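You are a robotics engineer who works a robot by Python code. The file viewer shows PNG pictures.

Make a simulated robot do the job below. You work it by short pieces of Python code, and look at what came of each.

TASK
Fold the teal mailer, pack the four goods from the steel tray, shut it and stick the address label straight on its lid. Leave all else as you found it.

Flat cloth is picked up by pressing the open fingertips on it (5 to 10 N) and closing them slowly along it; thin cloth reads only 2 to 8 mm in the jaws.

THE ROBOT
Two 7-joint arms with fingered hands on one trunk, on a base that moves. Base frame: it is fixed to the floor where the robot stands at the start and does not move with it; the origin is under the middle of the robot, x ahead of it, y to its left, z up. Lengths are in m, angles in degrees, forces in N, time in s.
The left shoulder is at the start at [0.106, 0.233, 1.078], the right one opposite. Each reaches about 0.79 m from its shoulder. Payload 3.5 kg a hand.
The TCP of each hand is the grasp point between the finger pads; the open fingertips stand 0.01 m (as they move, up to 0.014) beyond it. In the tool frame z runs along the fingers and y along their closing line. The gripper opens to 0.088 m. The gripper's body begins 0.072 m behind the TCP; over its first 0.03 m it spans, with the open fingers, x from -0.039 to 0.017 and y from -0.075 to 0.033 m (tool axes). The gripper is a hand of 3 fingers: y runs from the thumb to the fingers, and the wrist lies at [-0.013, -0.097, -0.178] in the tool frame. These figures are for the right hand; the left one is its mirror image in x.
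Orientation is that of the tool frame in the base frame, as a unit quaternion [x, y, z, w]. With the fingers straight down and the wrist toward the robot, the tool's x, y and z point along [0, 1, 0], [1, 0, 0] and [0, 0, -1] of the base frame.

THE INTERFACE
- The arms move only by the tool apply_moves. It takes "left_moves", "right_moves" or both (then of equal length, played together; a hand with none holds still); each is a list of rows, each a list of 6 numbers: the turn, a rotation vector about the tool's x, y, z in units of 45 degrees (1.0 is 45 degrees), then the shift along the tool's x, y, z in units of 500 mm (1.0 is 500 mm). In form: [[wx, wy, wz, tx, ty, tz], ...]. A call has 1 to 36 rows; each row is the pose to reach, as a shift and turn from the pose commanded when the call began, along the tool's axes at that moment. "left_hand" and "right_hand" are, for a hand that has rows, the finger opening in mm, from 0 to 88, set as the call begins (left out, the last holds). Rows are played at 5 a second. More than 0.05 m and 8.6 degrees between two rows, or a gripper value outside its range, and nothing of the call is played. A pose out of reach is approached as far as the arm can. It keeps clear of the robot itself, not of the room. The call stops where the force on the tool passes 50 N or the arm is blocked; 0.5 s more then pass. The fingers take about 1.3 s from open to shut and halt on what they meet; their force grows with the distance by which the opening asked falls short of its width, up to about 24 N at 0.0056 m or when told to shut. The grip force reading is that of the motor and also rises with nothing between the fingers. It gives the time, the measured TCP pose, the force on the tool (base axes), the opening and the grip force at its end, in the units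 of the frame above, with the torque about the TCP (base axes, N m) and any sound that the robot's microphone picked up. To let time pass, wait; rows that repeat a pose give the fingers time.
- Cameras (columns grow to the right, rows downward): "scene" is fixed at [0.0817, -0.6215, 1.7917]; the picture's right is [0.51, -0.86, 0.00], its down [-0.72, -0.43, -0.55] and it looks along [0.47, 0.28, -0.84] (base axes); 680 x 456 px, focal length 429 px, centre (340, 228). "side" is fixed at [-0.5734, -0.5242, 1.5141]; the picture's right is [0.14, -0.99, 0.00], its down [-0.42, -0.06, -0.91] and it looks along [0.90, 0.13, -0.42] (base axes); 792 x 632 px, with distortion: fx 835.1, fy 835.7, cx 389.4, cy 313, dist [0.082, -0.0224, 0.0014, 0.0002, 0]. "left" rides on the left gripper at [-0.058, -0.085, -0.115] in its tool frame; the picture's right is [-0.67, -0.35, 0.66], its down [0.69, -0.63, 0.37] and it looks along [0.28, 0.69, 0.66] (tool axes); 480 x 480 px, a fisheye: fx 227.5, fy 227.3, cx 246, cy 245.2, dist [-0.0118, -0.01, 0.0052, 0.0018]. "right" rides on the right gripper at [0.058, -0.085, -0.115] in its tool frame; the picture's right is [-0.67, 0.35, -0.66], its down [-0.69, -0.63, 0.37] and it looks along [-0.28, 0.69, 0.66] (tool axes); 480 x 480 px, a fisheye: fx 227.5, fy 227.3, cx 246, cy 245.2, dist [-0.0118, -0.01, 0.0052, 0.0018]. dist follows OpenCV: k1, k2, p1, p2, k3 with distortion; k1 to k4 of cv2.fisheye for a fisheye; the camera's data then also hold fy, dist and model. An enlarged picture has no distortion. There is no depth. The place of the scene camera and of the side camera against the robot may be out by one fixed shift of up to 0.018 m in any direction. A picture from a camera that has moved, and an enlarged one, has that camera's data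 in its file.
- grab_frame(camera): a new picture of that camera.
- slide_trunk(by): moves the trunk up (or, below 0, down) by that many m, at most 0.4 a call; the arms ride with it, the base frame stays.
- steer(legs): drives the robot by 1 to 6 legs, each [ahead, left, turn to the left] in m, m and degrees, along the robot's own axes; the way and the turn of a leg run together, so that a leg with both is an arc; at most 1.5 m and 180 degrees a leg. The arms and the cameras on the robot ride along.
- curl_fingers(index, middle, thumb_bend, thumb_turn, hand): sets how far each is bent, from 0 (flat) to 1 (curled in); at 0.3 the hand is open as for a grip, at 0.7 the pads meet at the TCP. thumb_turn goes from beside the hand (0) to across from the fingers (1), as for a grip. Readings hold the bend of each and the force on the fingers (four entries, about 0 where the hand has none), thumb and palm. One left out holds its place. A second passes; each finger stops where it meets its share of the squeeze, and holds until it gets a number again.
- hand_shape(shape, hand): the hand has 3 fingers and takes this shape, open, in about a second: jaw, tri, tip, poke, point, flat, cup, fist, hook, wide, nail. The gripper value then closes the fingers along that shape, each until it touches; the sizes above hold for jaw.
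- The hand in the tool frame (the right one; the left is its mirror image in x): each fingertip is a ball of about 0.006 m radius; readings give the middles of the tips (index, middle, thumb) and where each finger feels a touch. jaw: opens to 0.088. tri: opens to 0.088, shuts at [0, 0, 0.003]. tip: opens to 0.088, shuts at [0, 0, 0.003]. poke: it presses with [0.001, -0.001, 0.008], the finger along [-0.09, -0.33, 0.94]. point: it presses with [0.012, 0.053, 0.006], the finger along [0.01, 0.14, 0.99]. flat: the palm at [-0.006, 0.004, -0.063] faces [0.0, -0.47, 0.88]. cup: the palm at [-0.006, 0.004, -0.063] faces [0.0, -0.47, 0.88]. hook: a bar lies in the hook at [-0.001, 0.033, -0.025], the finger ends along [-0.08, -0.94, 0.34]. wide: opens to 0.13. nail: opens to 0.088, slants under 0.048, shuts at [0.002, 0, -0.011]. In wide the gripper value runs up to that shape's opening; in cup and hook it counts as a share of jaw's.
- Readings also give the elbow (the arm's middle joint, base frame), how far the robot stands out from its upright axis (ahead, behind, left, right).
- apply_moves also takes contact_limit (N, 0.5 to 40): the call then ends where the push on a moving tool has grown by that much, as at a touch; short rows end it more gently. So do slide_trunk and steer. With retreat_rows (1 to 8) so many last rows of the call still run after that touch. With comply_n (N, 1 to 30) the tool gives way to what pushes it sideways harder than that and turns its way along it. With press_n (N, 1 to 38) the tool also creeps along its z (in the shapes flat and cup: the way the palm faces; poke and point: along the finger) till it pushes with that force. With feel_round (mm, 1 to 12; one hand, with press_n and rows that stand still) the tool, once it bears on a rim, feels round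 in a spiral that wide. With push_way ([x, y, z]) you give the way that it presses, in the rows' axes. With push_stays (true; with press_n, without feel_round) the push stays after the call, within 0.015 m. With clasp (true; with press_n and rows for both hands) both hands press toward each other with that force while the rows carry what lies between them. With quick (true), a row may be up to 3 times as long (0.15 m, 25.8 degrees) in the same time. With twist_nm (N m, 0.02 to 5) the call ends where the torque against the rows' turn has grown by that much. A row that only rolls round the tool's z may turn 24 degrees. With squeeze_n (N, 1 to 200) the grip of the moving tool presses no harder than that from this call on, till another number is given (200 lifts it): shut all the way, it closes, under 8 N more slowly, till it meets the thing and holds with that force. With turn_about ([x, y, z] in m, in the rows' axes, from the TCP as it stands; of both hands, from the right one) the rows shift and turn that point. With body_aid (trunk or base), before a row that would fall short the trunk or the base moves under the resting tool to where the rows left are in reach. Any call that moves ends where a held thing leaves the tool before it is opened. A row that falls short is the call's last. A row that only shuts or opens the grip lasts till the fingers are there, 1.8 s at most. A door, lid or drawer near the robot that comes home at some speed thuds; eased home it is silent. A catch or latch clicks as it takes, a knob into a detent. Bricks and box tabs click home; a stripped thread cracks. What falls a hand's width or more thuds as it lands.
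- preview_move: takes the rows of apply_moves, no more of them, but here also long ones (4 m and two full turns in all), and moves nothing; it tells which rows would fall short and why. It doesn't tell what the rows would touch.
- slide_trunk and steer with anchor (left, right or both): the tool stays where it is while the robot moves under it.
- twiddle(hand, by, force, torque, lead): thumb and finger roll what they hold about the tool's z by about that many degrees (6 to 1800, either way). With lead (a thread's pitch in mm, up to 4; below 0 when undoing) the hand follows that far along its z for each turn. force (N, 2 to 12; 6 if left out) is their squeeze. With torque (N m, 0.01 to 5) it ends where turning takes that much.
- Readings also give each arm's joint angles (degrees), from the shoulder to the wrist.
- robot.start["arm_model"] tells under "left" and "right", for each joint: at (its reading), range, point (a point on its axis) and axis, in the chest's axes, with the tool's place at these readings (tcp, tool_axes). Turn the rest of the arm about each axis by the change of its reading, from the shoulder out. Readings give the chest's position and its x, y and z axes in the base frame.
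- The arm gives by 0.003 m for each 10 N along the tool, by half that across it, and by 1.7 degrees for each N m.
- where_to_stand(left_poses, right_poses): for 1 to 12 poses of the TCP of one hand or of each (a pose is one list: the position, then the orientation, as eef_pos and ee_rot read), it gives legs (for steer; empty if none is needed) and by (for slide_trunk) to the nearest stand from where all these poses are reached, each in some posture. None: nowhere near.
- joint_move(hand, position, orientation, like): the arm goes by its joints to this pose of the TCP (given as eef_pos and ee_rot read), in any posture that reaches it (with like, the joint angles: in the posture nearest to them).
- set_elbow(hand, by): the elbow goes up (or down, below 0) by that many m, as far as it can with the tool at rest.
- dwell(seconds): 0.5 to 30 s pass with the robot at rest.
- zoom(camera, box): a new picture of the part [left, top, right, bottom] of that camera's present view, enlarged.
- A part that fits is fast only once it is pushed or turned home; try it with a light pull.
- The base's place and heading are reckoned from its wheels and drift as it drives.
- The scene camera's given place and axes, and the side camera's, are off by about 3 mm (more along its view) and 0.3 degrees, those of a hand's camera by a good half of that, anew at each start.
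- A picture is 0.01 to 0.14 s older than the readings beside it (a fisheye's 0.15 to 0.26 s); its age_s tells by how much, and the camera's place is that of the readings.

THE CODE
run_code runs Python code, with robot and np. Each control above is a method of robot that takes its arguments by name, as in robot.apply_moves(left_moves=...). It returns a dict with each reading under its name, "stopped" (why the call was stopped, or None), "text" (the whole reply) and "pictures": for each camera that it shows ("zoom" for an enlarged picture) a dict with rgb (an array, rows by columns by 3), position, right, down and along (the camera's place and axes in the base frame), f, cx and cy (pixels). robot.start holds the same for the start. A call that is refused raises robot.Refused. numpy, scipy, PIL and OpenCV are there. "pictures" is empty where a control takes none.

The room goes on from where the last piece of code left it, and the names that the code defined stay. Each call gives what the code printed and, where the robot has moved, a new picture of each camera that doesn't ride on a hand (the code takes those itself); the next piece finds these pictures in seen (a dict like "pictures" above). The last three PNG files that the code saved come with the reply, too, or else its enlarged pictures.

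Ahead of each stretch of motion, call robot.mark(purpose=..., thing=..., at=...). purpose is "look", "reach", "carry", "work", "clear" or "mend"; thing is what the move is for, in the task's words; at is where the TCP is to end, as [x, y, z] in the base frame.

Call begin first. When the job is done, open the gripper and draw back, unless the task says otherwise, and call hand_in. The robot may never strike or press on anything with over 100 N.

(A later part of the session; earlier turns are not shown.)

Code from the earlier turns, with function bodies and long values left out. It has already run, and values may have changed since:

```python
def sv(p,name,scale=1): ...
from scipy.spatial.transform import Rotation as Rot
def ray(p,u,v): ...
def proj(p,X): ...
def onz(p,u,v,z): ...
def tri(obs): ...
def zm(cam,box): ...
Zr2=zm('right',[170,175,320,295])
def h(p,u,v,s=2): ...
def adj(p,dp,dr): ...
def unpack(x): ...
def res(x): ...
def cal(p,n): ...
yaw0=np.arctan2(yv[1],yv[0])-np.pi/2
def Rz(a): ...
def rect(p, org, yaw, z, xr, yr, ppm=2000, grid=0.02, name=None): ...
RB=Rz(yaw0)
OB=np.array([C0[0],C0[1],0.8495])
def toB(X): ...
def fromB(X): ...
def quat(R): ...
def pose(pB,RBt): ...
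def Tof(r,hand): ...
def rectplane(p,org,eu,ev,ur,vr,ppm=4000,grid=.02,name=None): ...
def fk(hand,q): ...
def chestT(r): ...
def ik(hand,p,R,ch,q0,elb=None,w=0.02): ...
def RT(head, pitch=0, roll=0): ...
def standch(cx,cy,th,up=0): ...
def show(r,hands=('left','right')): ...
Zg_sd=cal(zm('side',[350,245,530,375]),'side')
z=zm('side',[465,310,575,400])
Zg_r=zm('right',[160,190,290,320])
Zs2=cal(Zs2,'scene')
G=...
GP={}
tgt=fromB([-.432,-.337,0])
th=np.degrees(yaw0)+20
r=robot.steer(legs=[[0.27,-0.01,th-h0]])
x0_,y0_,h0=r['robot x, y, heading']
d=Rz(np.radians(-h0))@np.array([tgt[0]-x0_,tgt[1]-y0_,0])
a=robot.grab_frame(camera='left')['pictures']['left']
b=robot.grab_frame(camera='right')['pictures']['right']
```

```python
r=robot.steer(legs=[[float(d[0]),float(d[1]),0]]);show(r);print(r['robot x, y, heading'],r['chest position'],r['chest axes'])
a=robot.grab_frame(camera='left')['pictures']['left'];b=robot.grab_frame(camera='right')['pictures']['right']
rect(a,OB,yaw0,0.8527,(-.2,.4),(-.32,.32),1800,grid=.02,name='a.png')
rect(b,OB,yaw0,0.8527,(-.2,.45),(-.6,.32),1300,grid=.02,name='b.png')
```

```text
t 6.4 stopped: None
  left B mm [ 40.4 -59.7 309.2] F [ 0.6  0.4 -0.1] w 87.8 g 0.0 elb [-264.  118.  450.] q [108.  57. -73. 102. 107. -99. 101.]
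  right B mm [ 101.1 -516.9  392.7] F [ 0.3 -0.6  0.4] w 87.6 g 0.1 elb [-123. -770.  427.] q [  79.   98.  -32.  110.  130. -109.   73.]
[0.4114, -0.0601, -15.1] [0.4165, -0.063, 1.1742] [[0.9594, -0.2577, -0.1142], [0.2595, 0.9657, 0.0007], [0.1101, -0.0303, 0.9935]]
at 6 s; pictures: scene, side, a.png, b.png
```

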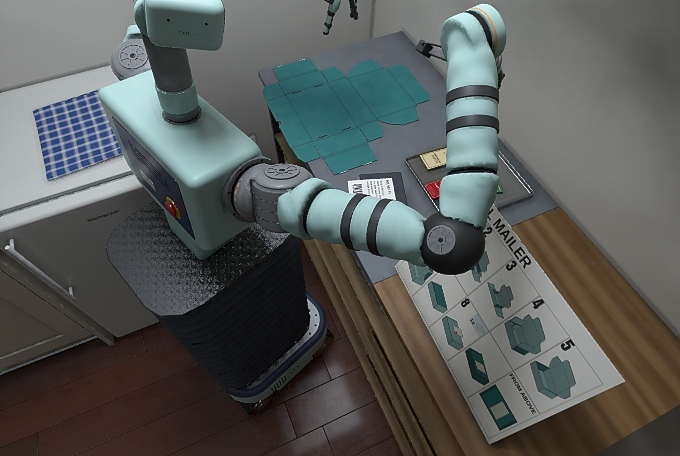

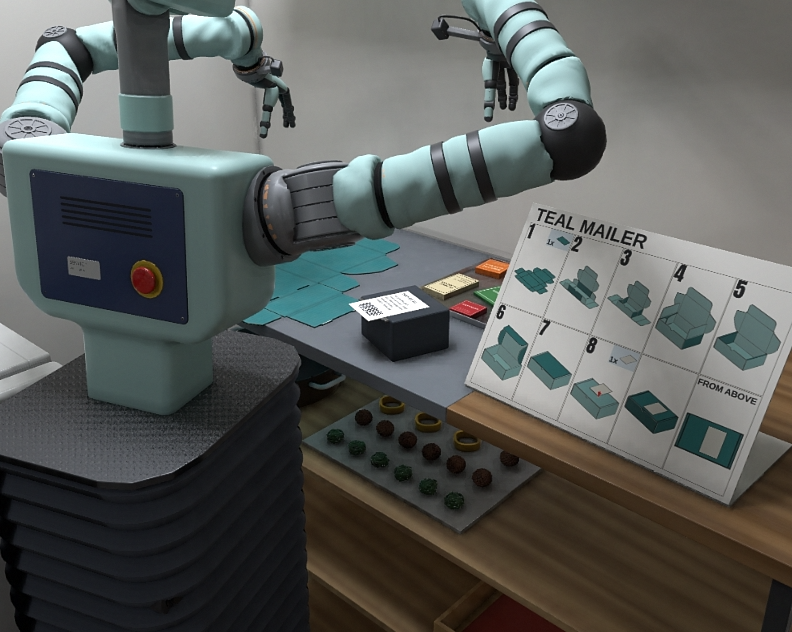

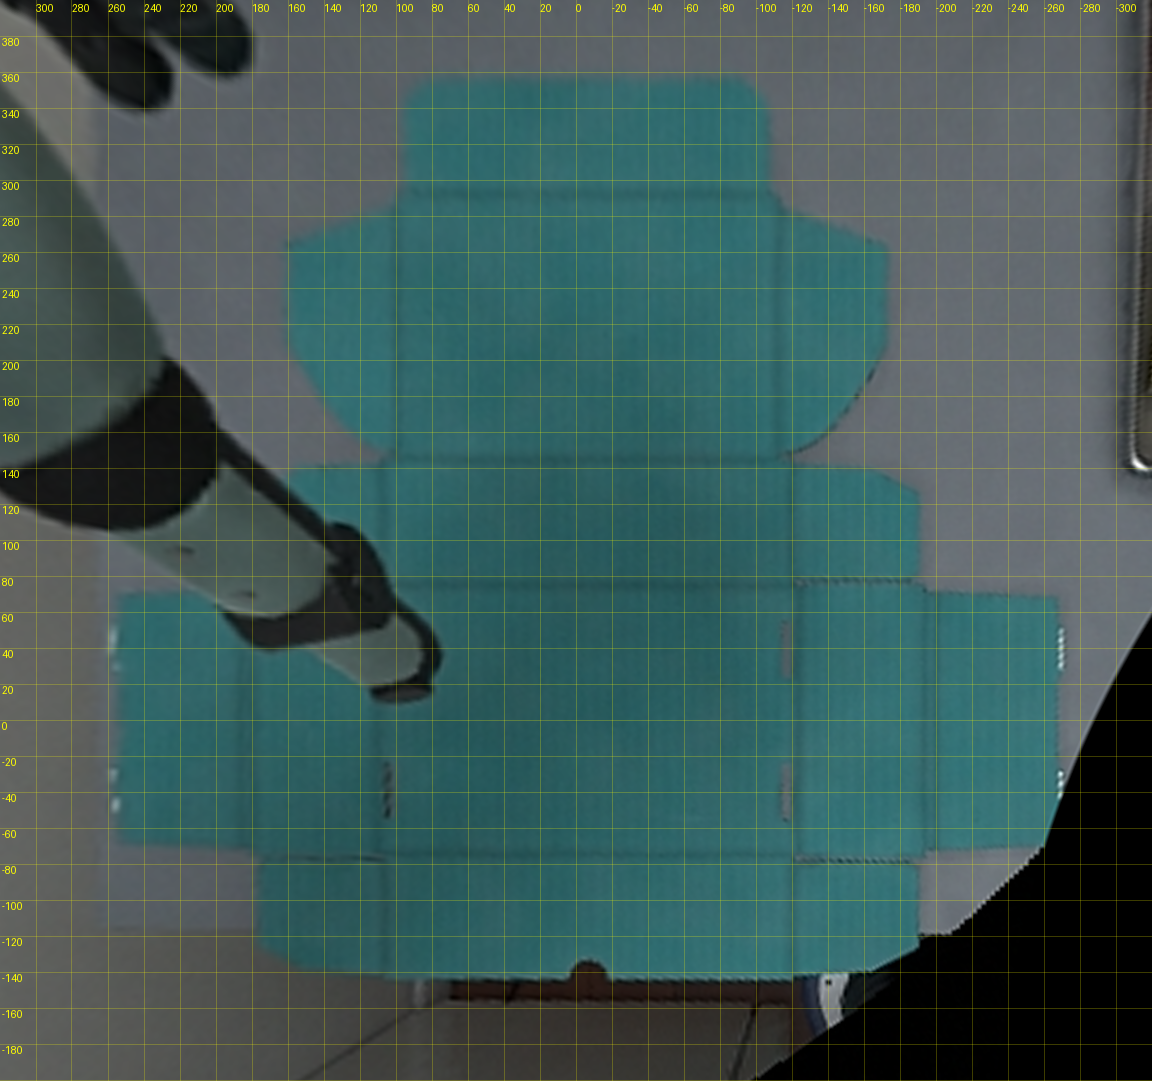

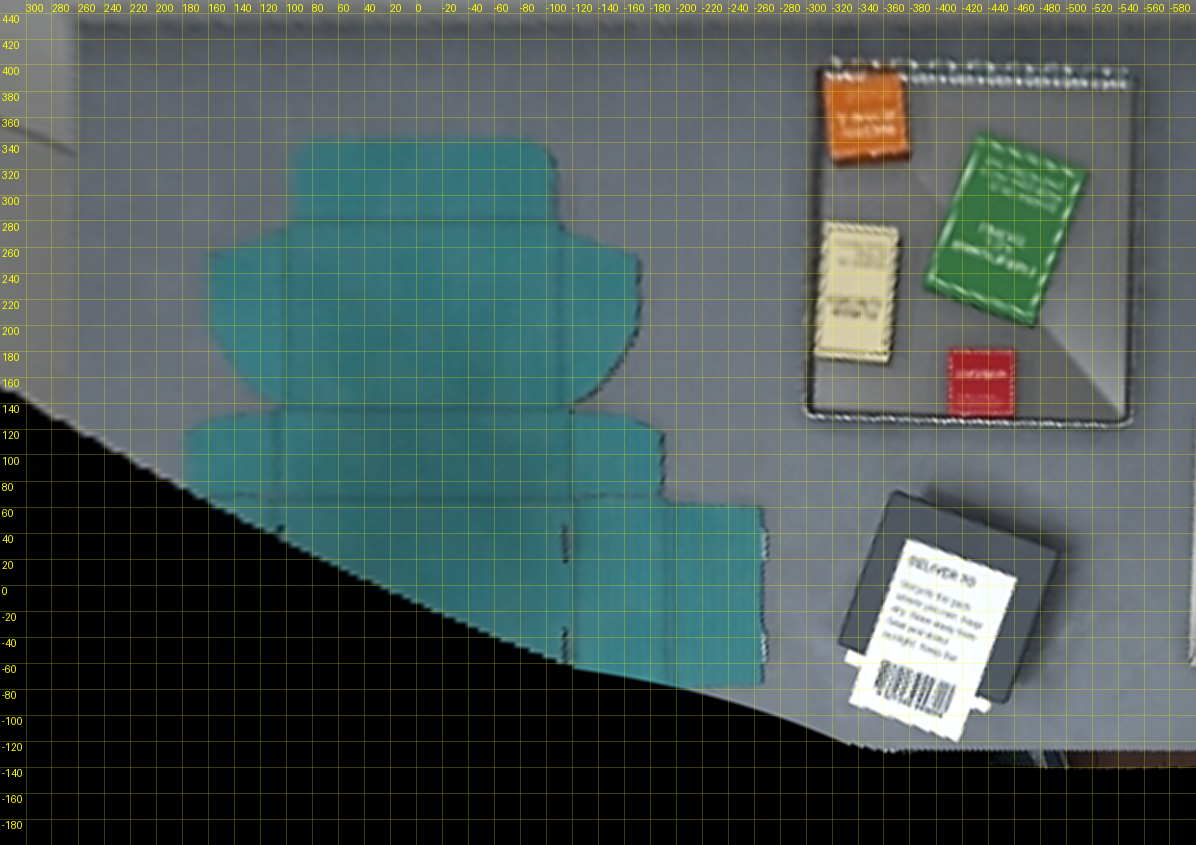

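```python
from scipy.spatial.transform import Slerp
OB=fromB([0.0,-0.0055,0.002])   # odometry drift
LAST=r
CMD={hd:Tof(r,hd) for hd in('left','right')}
def Pw(pmm,R): return (fromB(np.array(pmm,float)/1000),RB@R)
def curB(hd,meas=False):
    p,R=Tof(LAST,hd) if meas else CMD[hd]
    return toB(p)*1000,RB.T@R
def ang(Ra,Rb): return np.degrees(np.linalg.norm(Rot.from_matrix(Ra.T@Rb).as_rotvec()))
def need(hd,wps,step,astep):
    W=[curB(hd)]+[(np.array(p,float),R) for p,R in wps]
    c=[max(np.linalg.norm(b[0]-a[0])/step,ang(a[1],b[1])/astep,1e-4) for a,b in zip(W,W[1:])]
    return W,np.concatenate([[0],np.cumsum(c)])
def sample(W,c,n):
    ts=np.linspace(0,c[-1],n+1)[1:];ts[-1]=c[-1]
    sl=Slerp(c,Rot.from_matrix([w[1] for w in W]));Ps=np.array([w[0] for w in W])
    return [(np.array([np.interp(t,c,Ps[:,i]) for i in range(3)]),sl(t).as_matrix()) for t in ts]
def torows(hd,poses):
    p0,R0=curB(hd)
    return [[float(v) for v in np.concatenate([Rot.from_matrix(R0.T@R).as_rotvec()/(np.pi/4),R0.T@(np.array(p)-p0)/500])] for p,R in poses]
def plan(L=None,R=None,step=35,astep=7,n=None):
    D={hd:need(hd,w,step,astep) for hd,w in(('left',L),('right',R)) if w}
    if n is None:n=max(1,int(np.ceil(max(c[-1] for W,c in D.values())-1e-3)))
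    return {hd:sample(W,c,n) for hd,(W,c) in D.items()}
def sim(pl,every=1,quiet=False):
    ch=chestT(LAST)
    for hd,poses in pl.items():
        q=np.array(LAST[hd+'_joint angles'])
        for i,(p,R) in enumerate(poses):
            q,e,er,pt=ik(hd,*Pw(p,R),ch,q)
            if (i%every==0 or i==len(poses)-1 or e>2) : print(hd,i,p.round(),'err %.0f %.0f'%(e,er),q.round(),'elb',(toB(pt[3])*1000).round(),'wr',(toB(pt[5])*1000).round())
def pv(pl):
    r=robot.preview_move(**{hd+'_moves':torows(hd,p) for hd,p in pl.items()});print(r['text'])
def upd(r,resync=()):
    global LAST
    LAST=r
    for hd in resync: CMD[hd]=Tof(r,hd)
def run(pl,quiet=False,**kw):
    n=len(next(iter(pl.values())))
    r=None
    for s in range(0,n,36):
        part={hd:p[s:s+36] for hd,p in pl.items()}
        r=robot.apply_moves(**{hd+'_moves':torows(hd,p) for hd,p in part.items()},**kw)
        upd(r)
        for hd,p in part.items():
            CMD[hd]=Pw(*p[-1])
            dev=np.linalg.norm(CMD[hd][0]-Tof(r,hd)[0])*1000;da=ang(CMD[hd][1],Tof(r,hd)[1])
            if r['stopped'] or 'press_n' in kw or 'comply_n' in kw: CMD[hd]=Tof(r,hd)
            elif dev>2.5 or da>1.5: print('  !',hd,'off by %.1f mm %.1f deg'%(dev,da))
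        if r['stopped']:break
    if not quiet: show(r,tuple(pl))
    return r
def sync(*hs):
    for hd in hs: CMD[hd]=Tof(LAST,hd)
def mark(purpose,thing,pmm): robot.mark(purpose=purpose,thing=thing,at=[float(v) for v in fromB(np.array(pmm,float)/1000)])
def tips(hd,r=None):
    r=r or LAST;p,R=Tof(r,hd);return np.array([toB(p+R@np.array(t))*1000 for t in r[hd+'_fingertips']])
FT=np.array([2,49.5,2.4])  # finger pair, open jaw (left hand)
def at(pt,R,off): return (np.array(pt,float)-R@np.array(off,float),R)
L1=[at((-120,60,170),RT(5,25),FT),at((-185,60,30),RT(0,55),FT),at((-170,60,-12),RT(0,58),FT)]
R1=[((30,-200,200),RT(65)),((5,-45,45),RT(80))]
pl=plan(L1,R1);print(len(pl['left']));sim(pl,3);pv(pl)
```

```text
17
left 0 [ 19. -43. 291.] err 0 0 [105.  62. -73. 110. 102. -96. 102.] elb [-281.  145.  437.] wr [-85. -63. 464.]
left 3 [-45.  -9. 242.] err 0 0 [ 93.  78. -70. 133.  84. -85. 103.] elb [-359.  193.  408.] wr [-172.  -25.  400.]
left 6 [-109.   25.  194.] err 14 3 [  28.   45.   -0.  141.   80. -116.   73.] elb [-406.  148.  136.] wr [-240.   30.  339.]
left 7 [-131.   36.  178.] err 22 5 [ 16.  65.  -0. 141.  73. -83.  64.] elb [-489.  190.  200.] wr [-261.   59.  316.]
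left 8 [-152.   47.  161.] err 15 3 [-63. 113.  51. 141.  23. -39. 106.] elb [-519.  190.  420.] wr [-298.   63.  287.]
left 9 [-169.   54.  141.] err 17 4 [-63. 110.  40. 141.  -5. -36. 122.] elb [-534.  190.  412.] wr [-324.   78.  251.]
left 10 [-177.   55.  113.] err 11 2 [-63. 118.  25. 141. -29. -54. 150.] elb [-500.  192.  417.] wr [-350.   71.  205.]
left 11 [-186.   56.   85.] err 5 2 [-63. 133.  12. 141. -30. -79. 169.] elb [-430.  183.  430.] wr [-370.   63.  177.]
left 12 [-195.   56.   57.] err 26 7 [-63. 131.   9. 140. -37. -77. 169.] elb [-442.  186.  428.] wr [-381.   74.  170.]
left 13 [-203.   57.   30.] err 48 13 [-63. 128.   6. 138. -44. -74. 169.] elb [-458.  189.  425.] wr [-394.   86.  164.]
left 14 [-212.   58.    2.] err 72 18 [-63. 124.   4. 136. -53. -70. 169.] elb [-482.  192.  419.] wr [-409.   98.  158.]
left 15 [-209.   58.  -26.] err 93 23 [-63. 124.   4. 135. -54. -68. 169.] elb [-478.  192.  420.] wr [-407.  103.  156.]
left 16 [-198.   58.  -53.] err 112 27 [-63. 130.   5. 134. -48. -69. 169.] elb [-448.  187.  427.] wr [-390.  104.  158.]
right 0 [  94. -482.  373.] err 0 0 [  78.   94.  -32.  113.  127. -106.   72.] elb [-107. -756.  413.] wr [  11. -533.  551.]
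right 3 [  74. -395.  319.] err 0 0 [  76.   81.  -35.  120.  118. -101.   73.] elb [ -59. -718.  382.] wr [   4. -463.  497.]
right 6 [  54. -307.  266.] err 0 0 [ 76.  65. -40. 120. 107. -99.  71.] elb [ -16. -656.  339.] wr [   1. -389.  443.]
right 9 [  34. -220.  212.] err 0 0 [ 74.  49. -46. 114.  97. -95.  62.] elb [   5. -581.  292.] wr [   0. -311.  390.]
right 12 [  21. -143.  143.] err 0 0 [ 71.  34. -51. 103.  85. -87.  50.] elb [  -1. -515.  243.] wr [   0. -239.  321.]
right 15 [  9. -69.  69.] err 0 0 [ 70.  19. -56.  85.  76. -76.  35.] elb [ -25. -450.  209.] wr [   1. -167.  247.]
right 16 [  5. -45.  45.] err 0 0 [ 70.  14. -57.  76.  75. -71.  28.] elb [ -37. -427.  201.] wr [   1. -143.  223.]
left hand would fall short: row 7, 8, 9, 10, 11, 12, 13, 14, 15, 16, 17 (row 7: joint 4 at its end (1 is at the shoulder); short by 0.011 m and 1.0 degrees; another posture of the arm reaches the last pose; with body_aid the robot looks for a place from which the rows are in reach)
left fingertips at the last pose, as now bent (base frame): [[0.839, 0.108, 0.841], [0.848, 0.119, 0.841], [0.798, 0.143, 0.757]]
right fingertips at the last pose, as now bent (base frame): [[0.958, -0.034, 0.896], [0.969, -0.044, 0.895], [0.892, -0.108, 0.897]]
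at 6 s; pictures: scene, side
```

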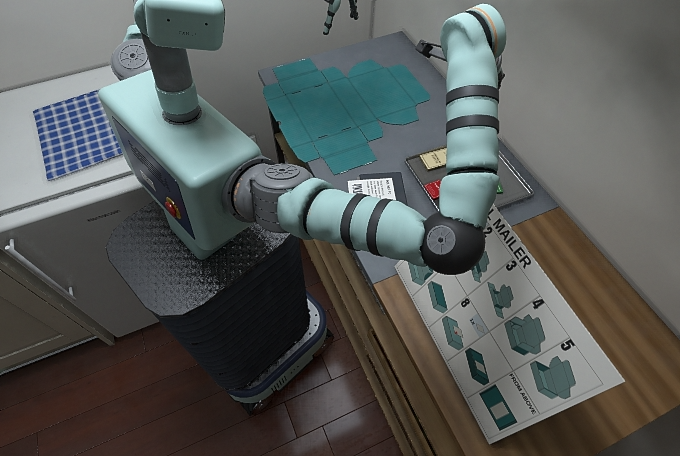

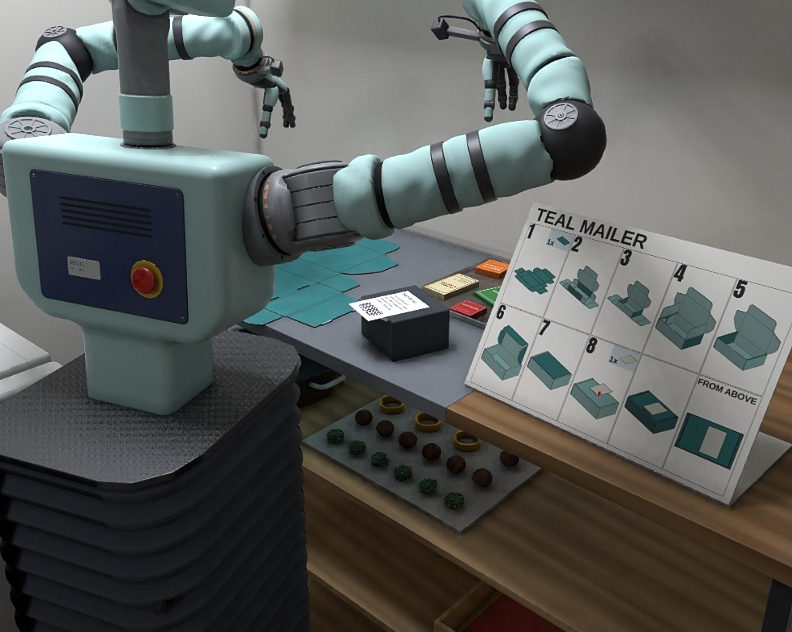

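```python
L1=[((-80,45,150),RT(5,10)),((-140,60,55),RT(0,28))]
R1=[((30,-200,200),RT(65)),((5,-45,30),RT(80))]
pl=plan(L1,R1);print(len(pl['left']));sim(pl,4);pv(pl)
mark('reach','teal mailer',(5,-45,10))
r=robot.hand_shape(shape='nail',hand='left');upd(r);print(r['left_fingertips'],r['left_bend'])
r=run(pl,left_hand=44);print(r['left_fingertips'],r['left_bend'])
def look(cam,box=None,name='a.png',s=2):
    p=zm(cam,box) if box else robot.grab_frame(camera=cam)['pictures'][cam]
    p=cal(p,cam); sv(p,name,s);return p
a=look('left',None,'a.png');b=look('left',[150,170,350,370],'b.png');c=look('scene',[230,40,400,180],'c.png',1.6)
```

```text
18
left 0 [ 30. -46. 294.] err 0 0 [106.  59. -73. 105. 104. -97. 100.] elb [-270.  137.  438.] wr [-68. -65. 470.]
left 4 [-10. -13. 241.] err 0 0 [ 95.  71. -71. 120.  91. -87.  96.] elb [-322.  179.  406.] wr [-120.  -25.  411.]
left 8 [-51.  21. 188.] err 0 0 [ 82.  82. -70. 131.  76. -73.  89.] elb [-385.  206.  381.] wr [-171.   16.  352.]
left 12 [-91.  48. 133.] err 0 0 [ 66.  92. -71. 138.  49. -54.  88.] elb [-447.  215.  367.] wr [-226.   51.  284.]
left 16 [-130.   58.   71.] err 0 0 [ 39.  94. -68. 139.  -4. -44. 112.] elb [-493.  215.  337.] wr [-293.   68.  191.]
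left 17 [-140.   60.   55.] err 0 0 [ 32.  94. -67. 137. -18. -44. 120.] elb [-502.  214.  326.] wr [-309.   73.  167.]
right 0 [  95. -483.  374.] err 0 0 [  78.   94.  -32.  113.  127. -106.   72.] elb [-108. -757.  414.] wr [  11. -534.  551.]
right 4 [  69. -371.  305.] err 0 0 [  76.   77.  -36.  121.  115. -101.   73.] elb [ -46. -704.  371.] wr [   3. -443.  483.]
right 8 [  43. -259.  236.] err 0 0 [ 75.  56. -43. 118. 101. -97.  67.] elb [  -1. -616.  313.] wr [   0. -347.  414.]
right 12 [  23. -157.  153.] err 0 0 [ 71.  36. -50. 105.  86. -89.  53.] elb [   1. -527.  248.] wr [   0. -252.  331.]
right 16 [  9. -67.  55.] err 0 0 [ 68.  18. -56.  83.  74. -75.  33.] elb [ -31. -448.  198.] wr [   1. -165.  232.]
right 17 [  5. -45.  30.] err 0 0 [ 68.  13. -57.  75.  73. -70.  27.] elb [ -42. -426.  193.] wr [   1. -143.  208.]
every row is in reach
left fingertips at the last pose, as now bent (base frame): [[0.902, 0.067, 0.929], [0.911, 0.078, 0.929], [0.833, 0.122, 0.883]]
right fingertips at the last pose, as now bent (base frame): [[0.958, -0.034, 0.881], [0.969, -0.044, 0.88], [0.892, -0.108, 0.882]]
[[-0.0006, 0.0476, 0.0025], [0.0071, -0.0033, -0.0386], [-0.0003, -0.0497, 0.0008]] [0.31, 0.92, 0.33, 0.97]
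  ! left off by 3.7 mm 0.1 deg
  ! right off by 4.3 mm 0.2 deg
t 11.5 stopped: None
  left B mm [-141.2   63.5   54.5] F [-0.2 -0.  -0.2] w 42.0 g 0.0 elb [-507.  214.  326.] q [ 29.  94. -63. 137. -18. -43. 120.]
  right B mm [  1.8 -42.3  29.3] F [-1.6  0.1 -0.2] w 87.8 g 0.0 elb [ -44. -426.  191.] q [ 68.  13. -57.  76.  72. -70.  27.]
   left joints allow a turn about the tool's z of: [30.0, -120.0] | right joints allow a turn about the tool's z of: [90.0, -60.0]
[[0.0, 0.0275, -0.0102], [0.0064, -0.0028, -0.0391], [-0.0002, -0.0277, -0.0109]] [0.57, 0.93, 0.38, 1.0]
at 12 s; pictures: scene, side, a.png, b.png, c.png
```

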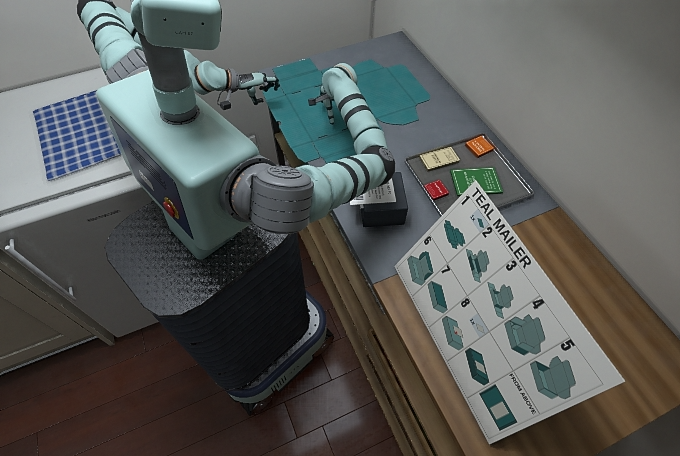

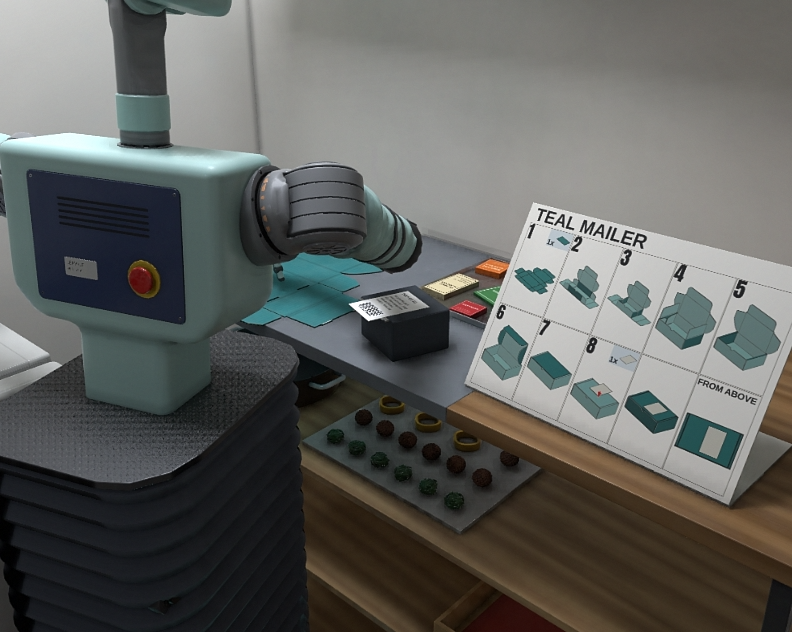

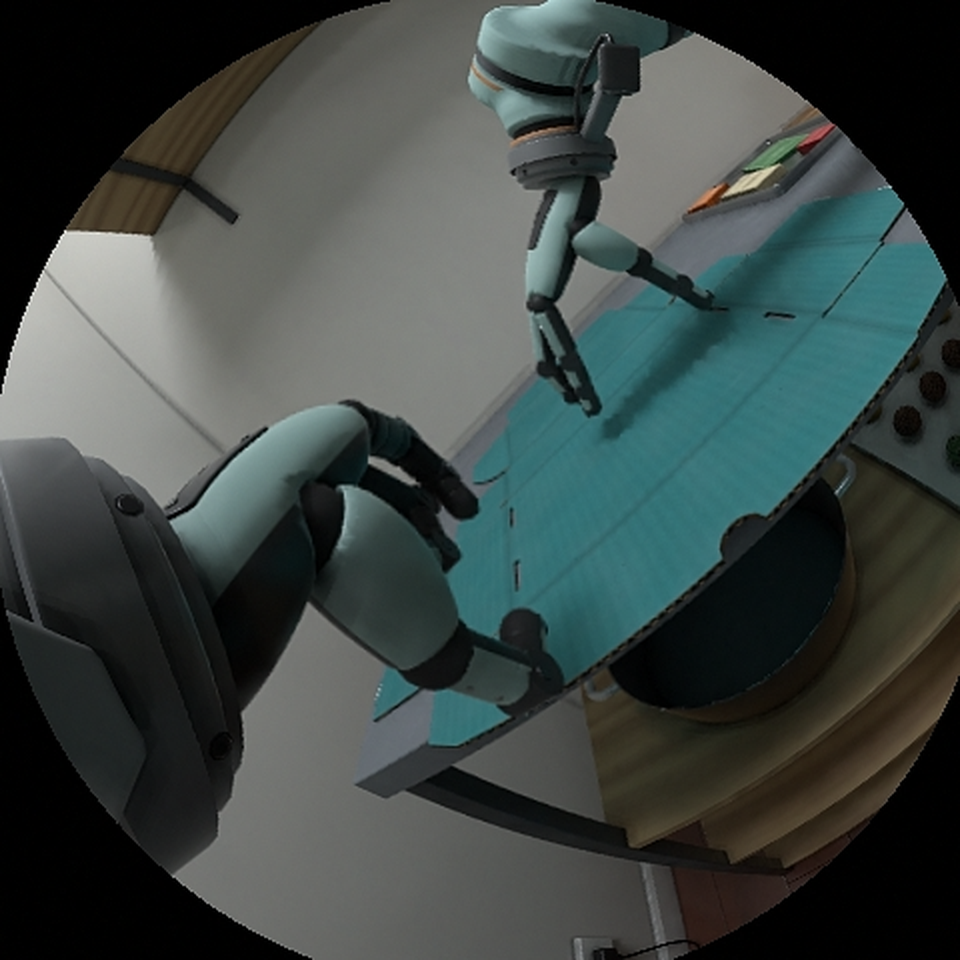

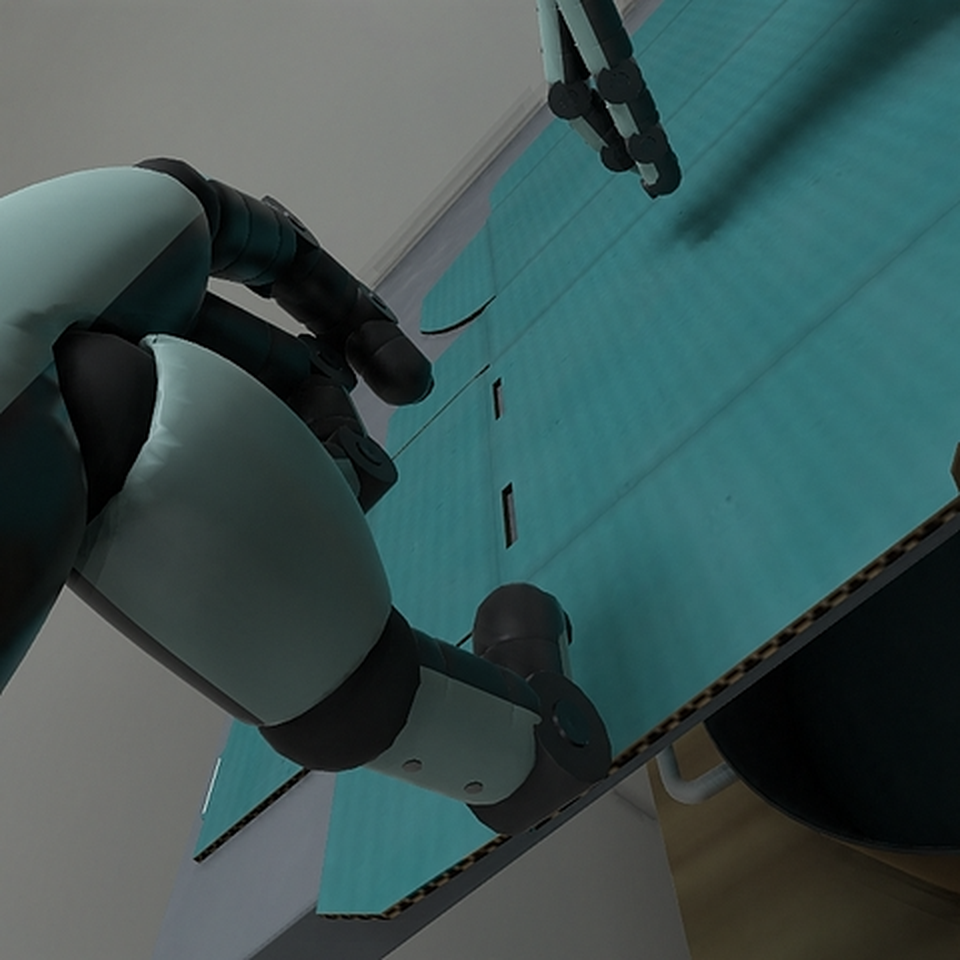

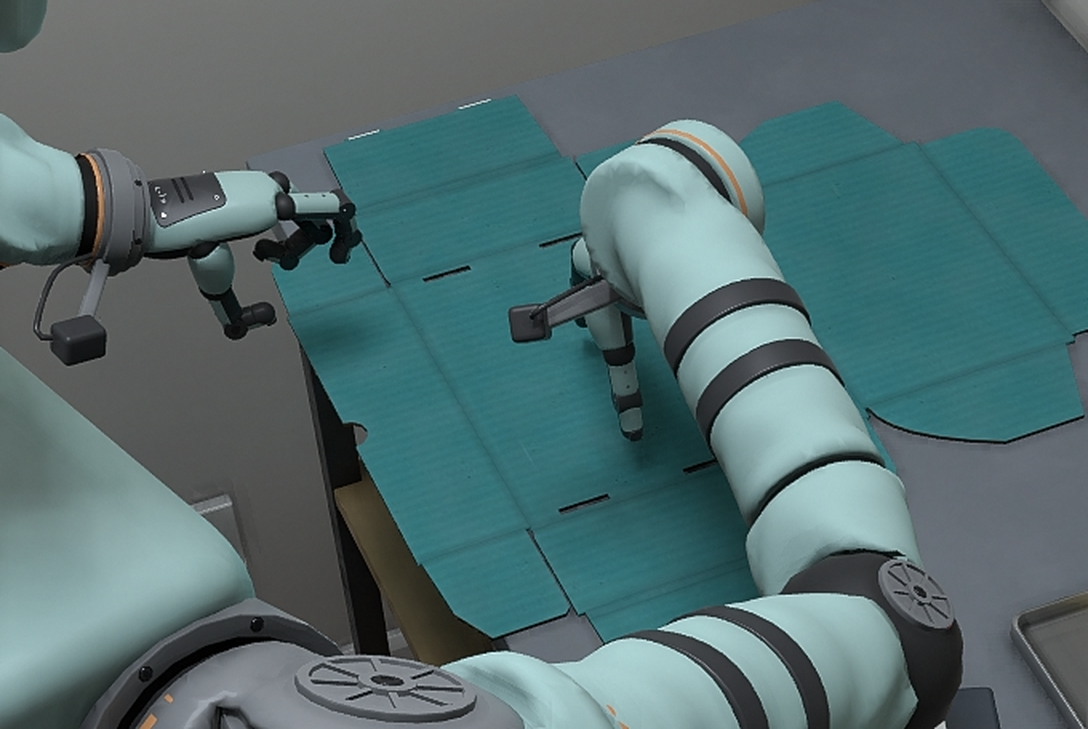

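```python
print(r['robot x, y, heading'],r['chest position'])
sync('left','right')
mark('work','teal mailer',(2,-42,11))
p,R=curB('right')
pl={'right':[(p+[0,0,-8],R),(p+[0,0,-13],R)]+[(p+[0,0,-15],R)]*5}
r=run(pl,press_n=12,push_stays=True);print(r['text']);print(tips('right'))
```

```text
[0.4111, -0.06, -15.1] [0.415, -0.0604, 1.176]
t 13.4 stopped: None
  right B mm [  2.2 -41.4  10. ] F [-0.5 -3.5 12.8] w 87.8 g 0.0 elb [ -50. -425.  179.] q [ 65.  12. -57.  74.  69. -66.  25.]
   right joints allow a turn about the tool's z of: [90.0, -50.0]
time: 13.4
left_eef_pos: [0.8682, 0.098, 0.9064]
left_ee_rot: [0.86, 0.45, 0.111, 0.214]
left_force: [-0.3, -0.9, 0.4]
left_mean force: [-0.03, -0.19, 0.08]
left_ft_torque: [0.0, 0.01, 0.02]
left_gripper_width: 0.042
left_grip_force: 0.1
left_shape: nail
left_bend: [0.57, 0.93, 0.38, 1.0]
left_finger forces: [0.0, 0.0, 0.0, 0.0, 0.0, 0.0]
left_fingertips: [[0.0, 0.0275, -0.0102], [0.0064, -0.0028, -0.0391], [-0.0002, -0.0277, -0.0109]]
left_joint angles: [28.6, 93.7, -63.2, 137.2, -18.2, -42.6, 119.7]
left_elbow: [0.6569, 0.4301, 1.1773]
right_eef_pos: [0.929, -0.0705, 0.8615]
right_ee_rot: [0.382, 0.924, 0.01, 0.007]
right_force: [-2.4, -2.6, 12.8]
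right_mean force: [-1.47, -2.61, 13.61]
right_still pressing with: 12
right_ft_torque: [0.35, -0.51, -0.07]
right_gripper_width: 0.0878
right_grip_force: 0.0
right_shape: jaw
right_bend: [0.3, 0.31, 0.29, 0.97]
right_finger forces: [0.1, 12.8, 0.0, 0.0, 0.6, 0.0]
right_fingertips: [[0.0048, 0.0488, 0.0018], [-0.0094, 0.0489, 0.003], [0.0001, -0.0513, 0.0009]]
right_touch: [-, [-0.0088, 0.0518, 0.0099], [-0.0001, -0.0514, 0.0067]]
right_joint angles: [65.4, 12.0, -57.4, 74.1, 69.1, -66.3, 24.9]
right_elbow: [0.6673, -0.3554, 1.0303]
right joints allow a turn about the tool's z of: [90.0, -50.0]
trunk travel left (down, up): [-0.251, 0.203]
robot x, y, heading: [0.4111, -0.0601, -15.1]
stands out: [0.55, 0.258, 0.608, 0.306]
chest position: [0.4143, -0.06, 1.1765]
chest axes: [[0.9598, -0.2581, -0.1105], [0.2596, 0.9657, -0.0004], [0.1068, -0.0283, 0.9939]]
[[  6.0689   7.519    9.3381]
 [ 20.0767   5.1501   8.216 ]
 [ -6.8792 -91.8445   7.8772]]
at 13 s; pictures: scene, side
```

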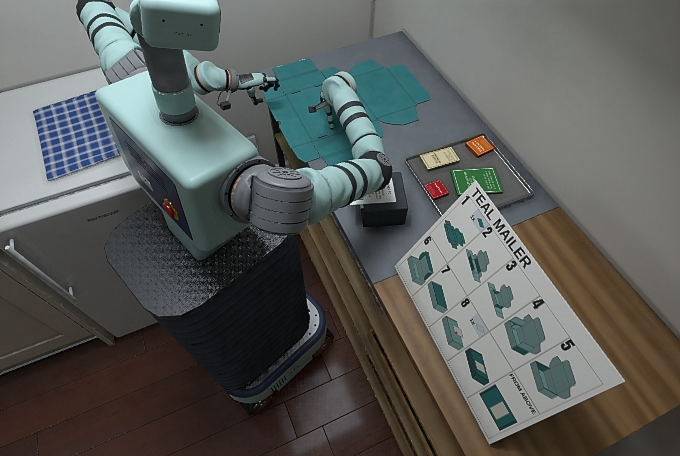

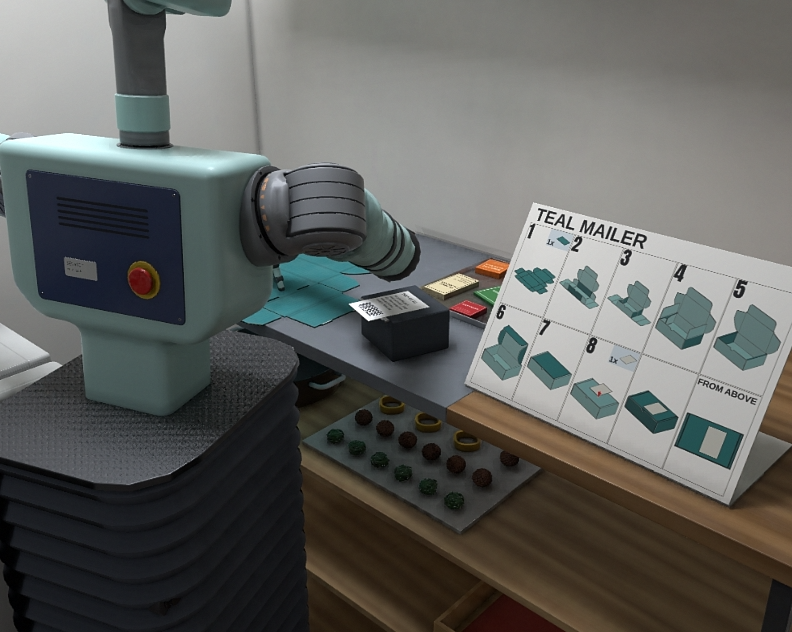

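```python
OB=OB+[0,0,-0.001]
TH=np.array([0,-27.7,-10.9])
def fw(phi,y=70,rho=58,d=9):
    a=np.radians(phi);c=np.array([-74.5-rho*np.cos(a)-d*np.sin(a),y,3+rho*np.sin(a)-d*np.cos(a)])
    return at(c,RT(0,28-28*min(max(phi,0),110)/110),TH)
a=robot.grab_frame(camera='left')['pictures']['left']
rect(a,OB,yaw0,OB[2]+.003,(-.17,.1),(-.15,.2),3000,grid=.02,name='b.png')
mark('reach','teal mailer',fw(0)[0])
pl=plan([at((-160,70,5),RT(0,28),TH),at((-156,70,-10),RT(0,28),TH),at((-134,70,-10),RT(0,28),TH)],step=15)
sim(pl,10)
r=run(pl);print(r['left_finger forces'],tips('left'))
a=look('left',[150,170,350,370],'a.png')
```

```text
left 0 [-138.   65.   42.] err 0 0 [ 29.  90. -64. 134. -19. -42. 119.] elb [-504.  215.  311.] wr [-307.   78.  153.]
left 5 [-104.   70.   -7.] err 0 0 [ 31.  80. -66. 122. -22. -39. 117.] elb [-478.  211.  261.] wr [-273.   83.  105.]
  ! left off by 3.3 mm 0.1 deg
t 15.8 stopped: None
  left B mm [-106.6   69.6   -4.2] F [-0.1 -0.4 -0.4] w 42.0 g 0.1 elb [-479.  209.  264.] q [ 31.  81. -67. 124. -23. -40. 118.]
   left joints allow a turn about the tool's z of: [260.0, -130.0]
[0.0, 0.0, 0.0, 0.1, 0.1, 0.2] [[ -87.0547   69.5977   17.6813]
 [-127.3583   75.9978   29.0354]
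 [-136.1674   69.3323   -7.5266]]
at 17 s; pictures: scene, side, b.png, a.png
```

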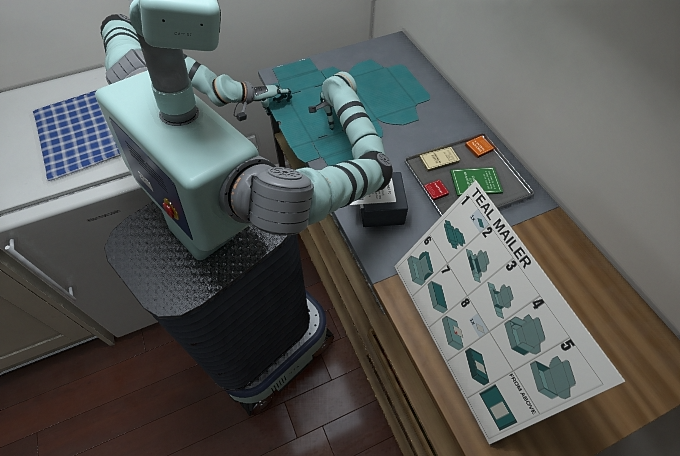

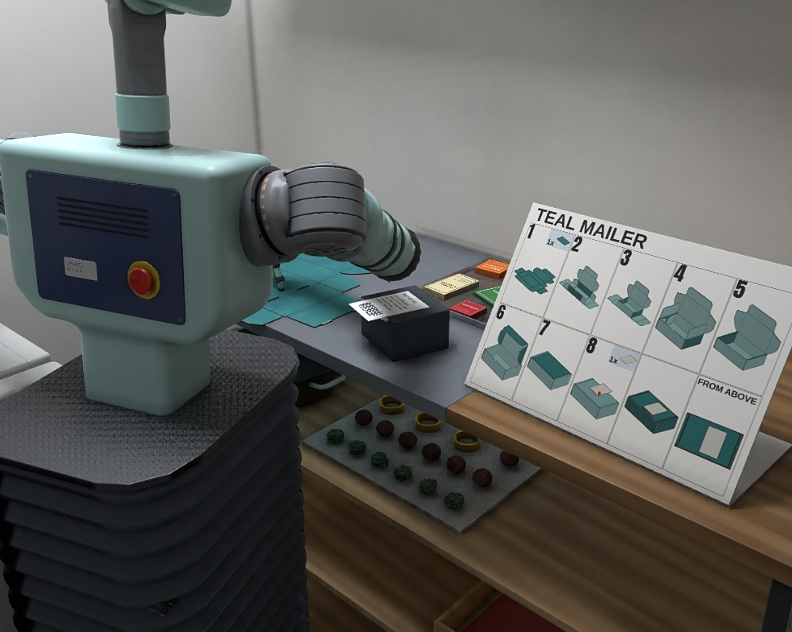

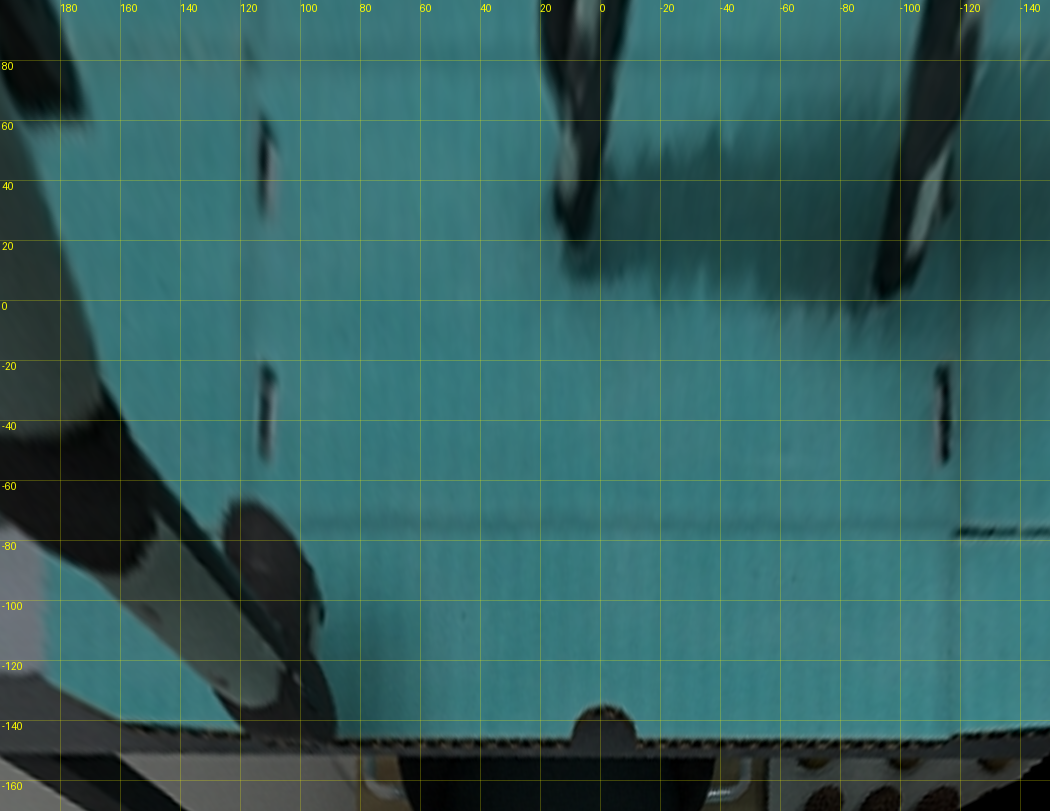

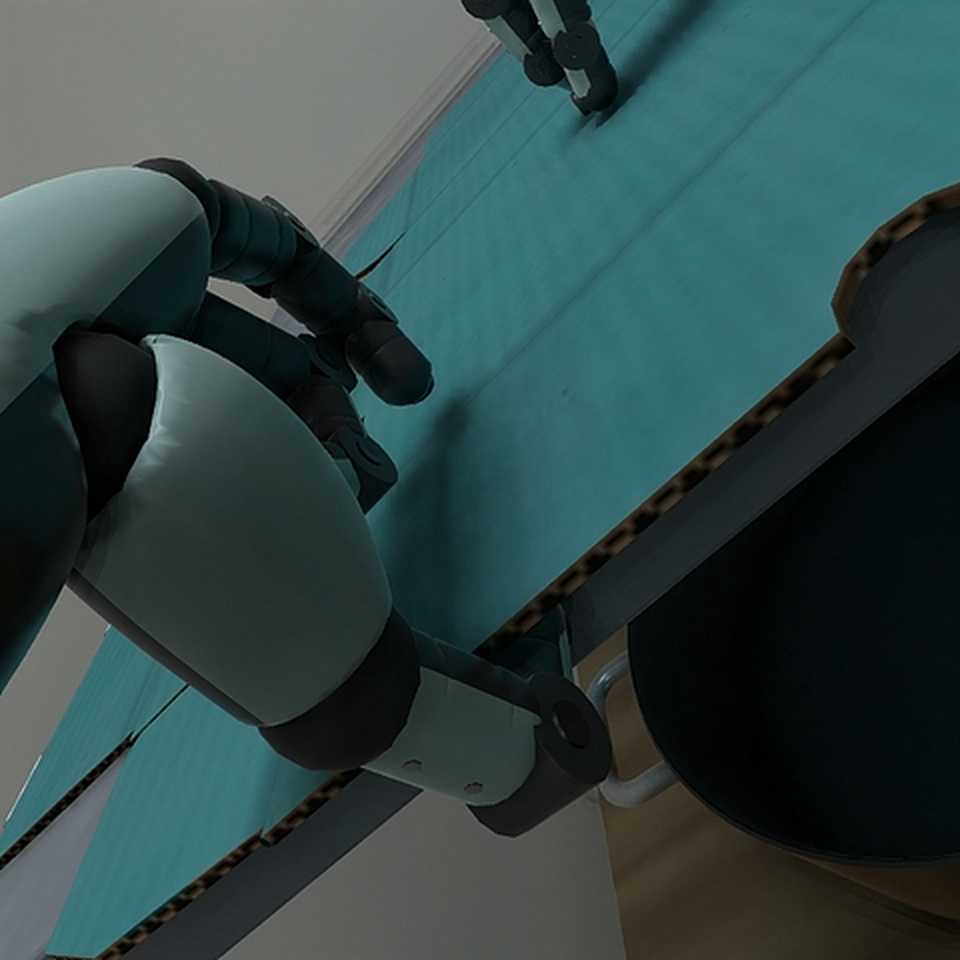

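```python
sync('left')
mark('work','teal mailer',fw(120)[0])
pl=plan([fw(a) for a in range(5,91,5)],step=9)
r=run(pl);print(r['left_finger forces'],r['left_touch'] if 'left_touch' in r else None,tips('left')[2]);show(r,('right',))
a=look('left',None,'a.png')
pl=plan([fw(a) for a in range(95,121,5)],step=9)
r=run(pl);print(r['left_finger forces'],r['left_touch'] if 'left_touch' in r else None,tips('left')[2])
a=look('left',None,'b.png');c=look('scene',[230,40,400,180],'c.png',1.6)
```

```text
! left off by 3.0 mm 0.5 deg
t 19.2 stopped: None
  left B mm [-55.7  68.2  50.3] F [-3.9  0.4 -2.3] w 43.2 g 0.0 elb [-394.  209.  348.] q [ 75.  82. -90. 120.  49. -42.  77.]
   left joints allow a turn about the tool's z of: [10.0, -70.0]
[0.0, 0.1, 0.0, 0.0, 4.3, 0.1] [None, None, [-0.0012, -0.0239, -0.0108]] [-84.6885  67.0241  59.9024]
t 19.2 stopped: None
  right B mm [  2.6 -42.5  11.8] F [ 3.4 -0.2  8.8] w 79.9 g 0.1 elb [ -49. -431.  182.] q [ 66.  12. -57.  75.  70. -68.  26.]
   left joints allow a turn about the tool's z of: [10.0, -70.0]
t 22.0 stopped: None
  left B mm [-27.5  69.5  45.4] F [-4.1  1.2  0.5] w 43.7 g 0.0 elb [-355.  199.  353.] q [ 81.  75. -93. 111.  63. -43.  68.]
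   left joints allow a turn about the tool's z of: [10.0, -80.0]
[0.0, 0.1, 0.1, 0.0, 3.4, 0.0] [None, None, [0.0029, -0.0251, -0.0043]] [-56.3175  69.7514  56.2487]
at 22 s; pictures: scene, side, a.png, b.png, c.png
```

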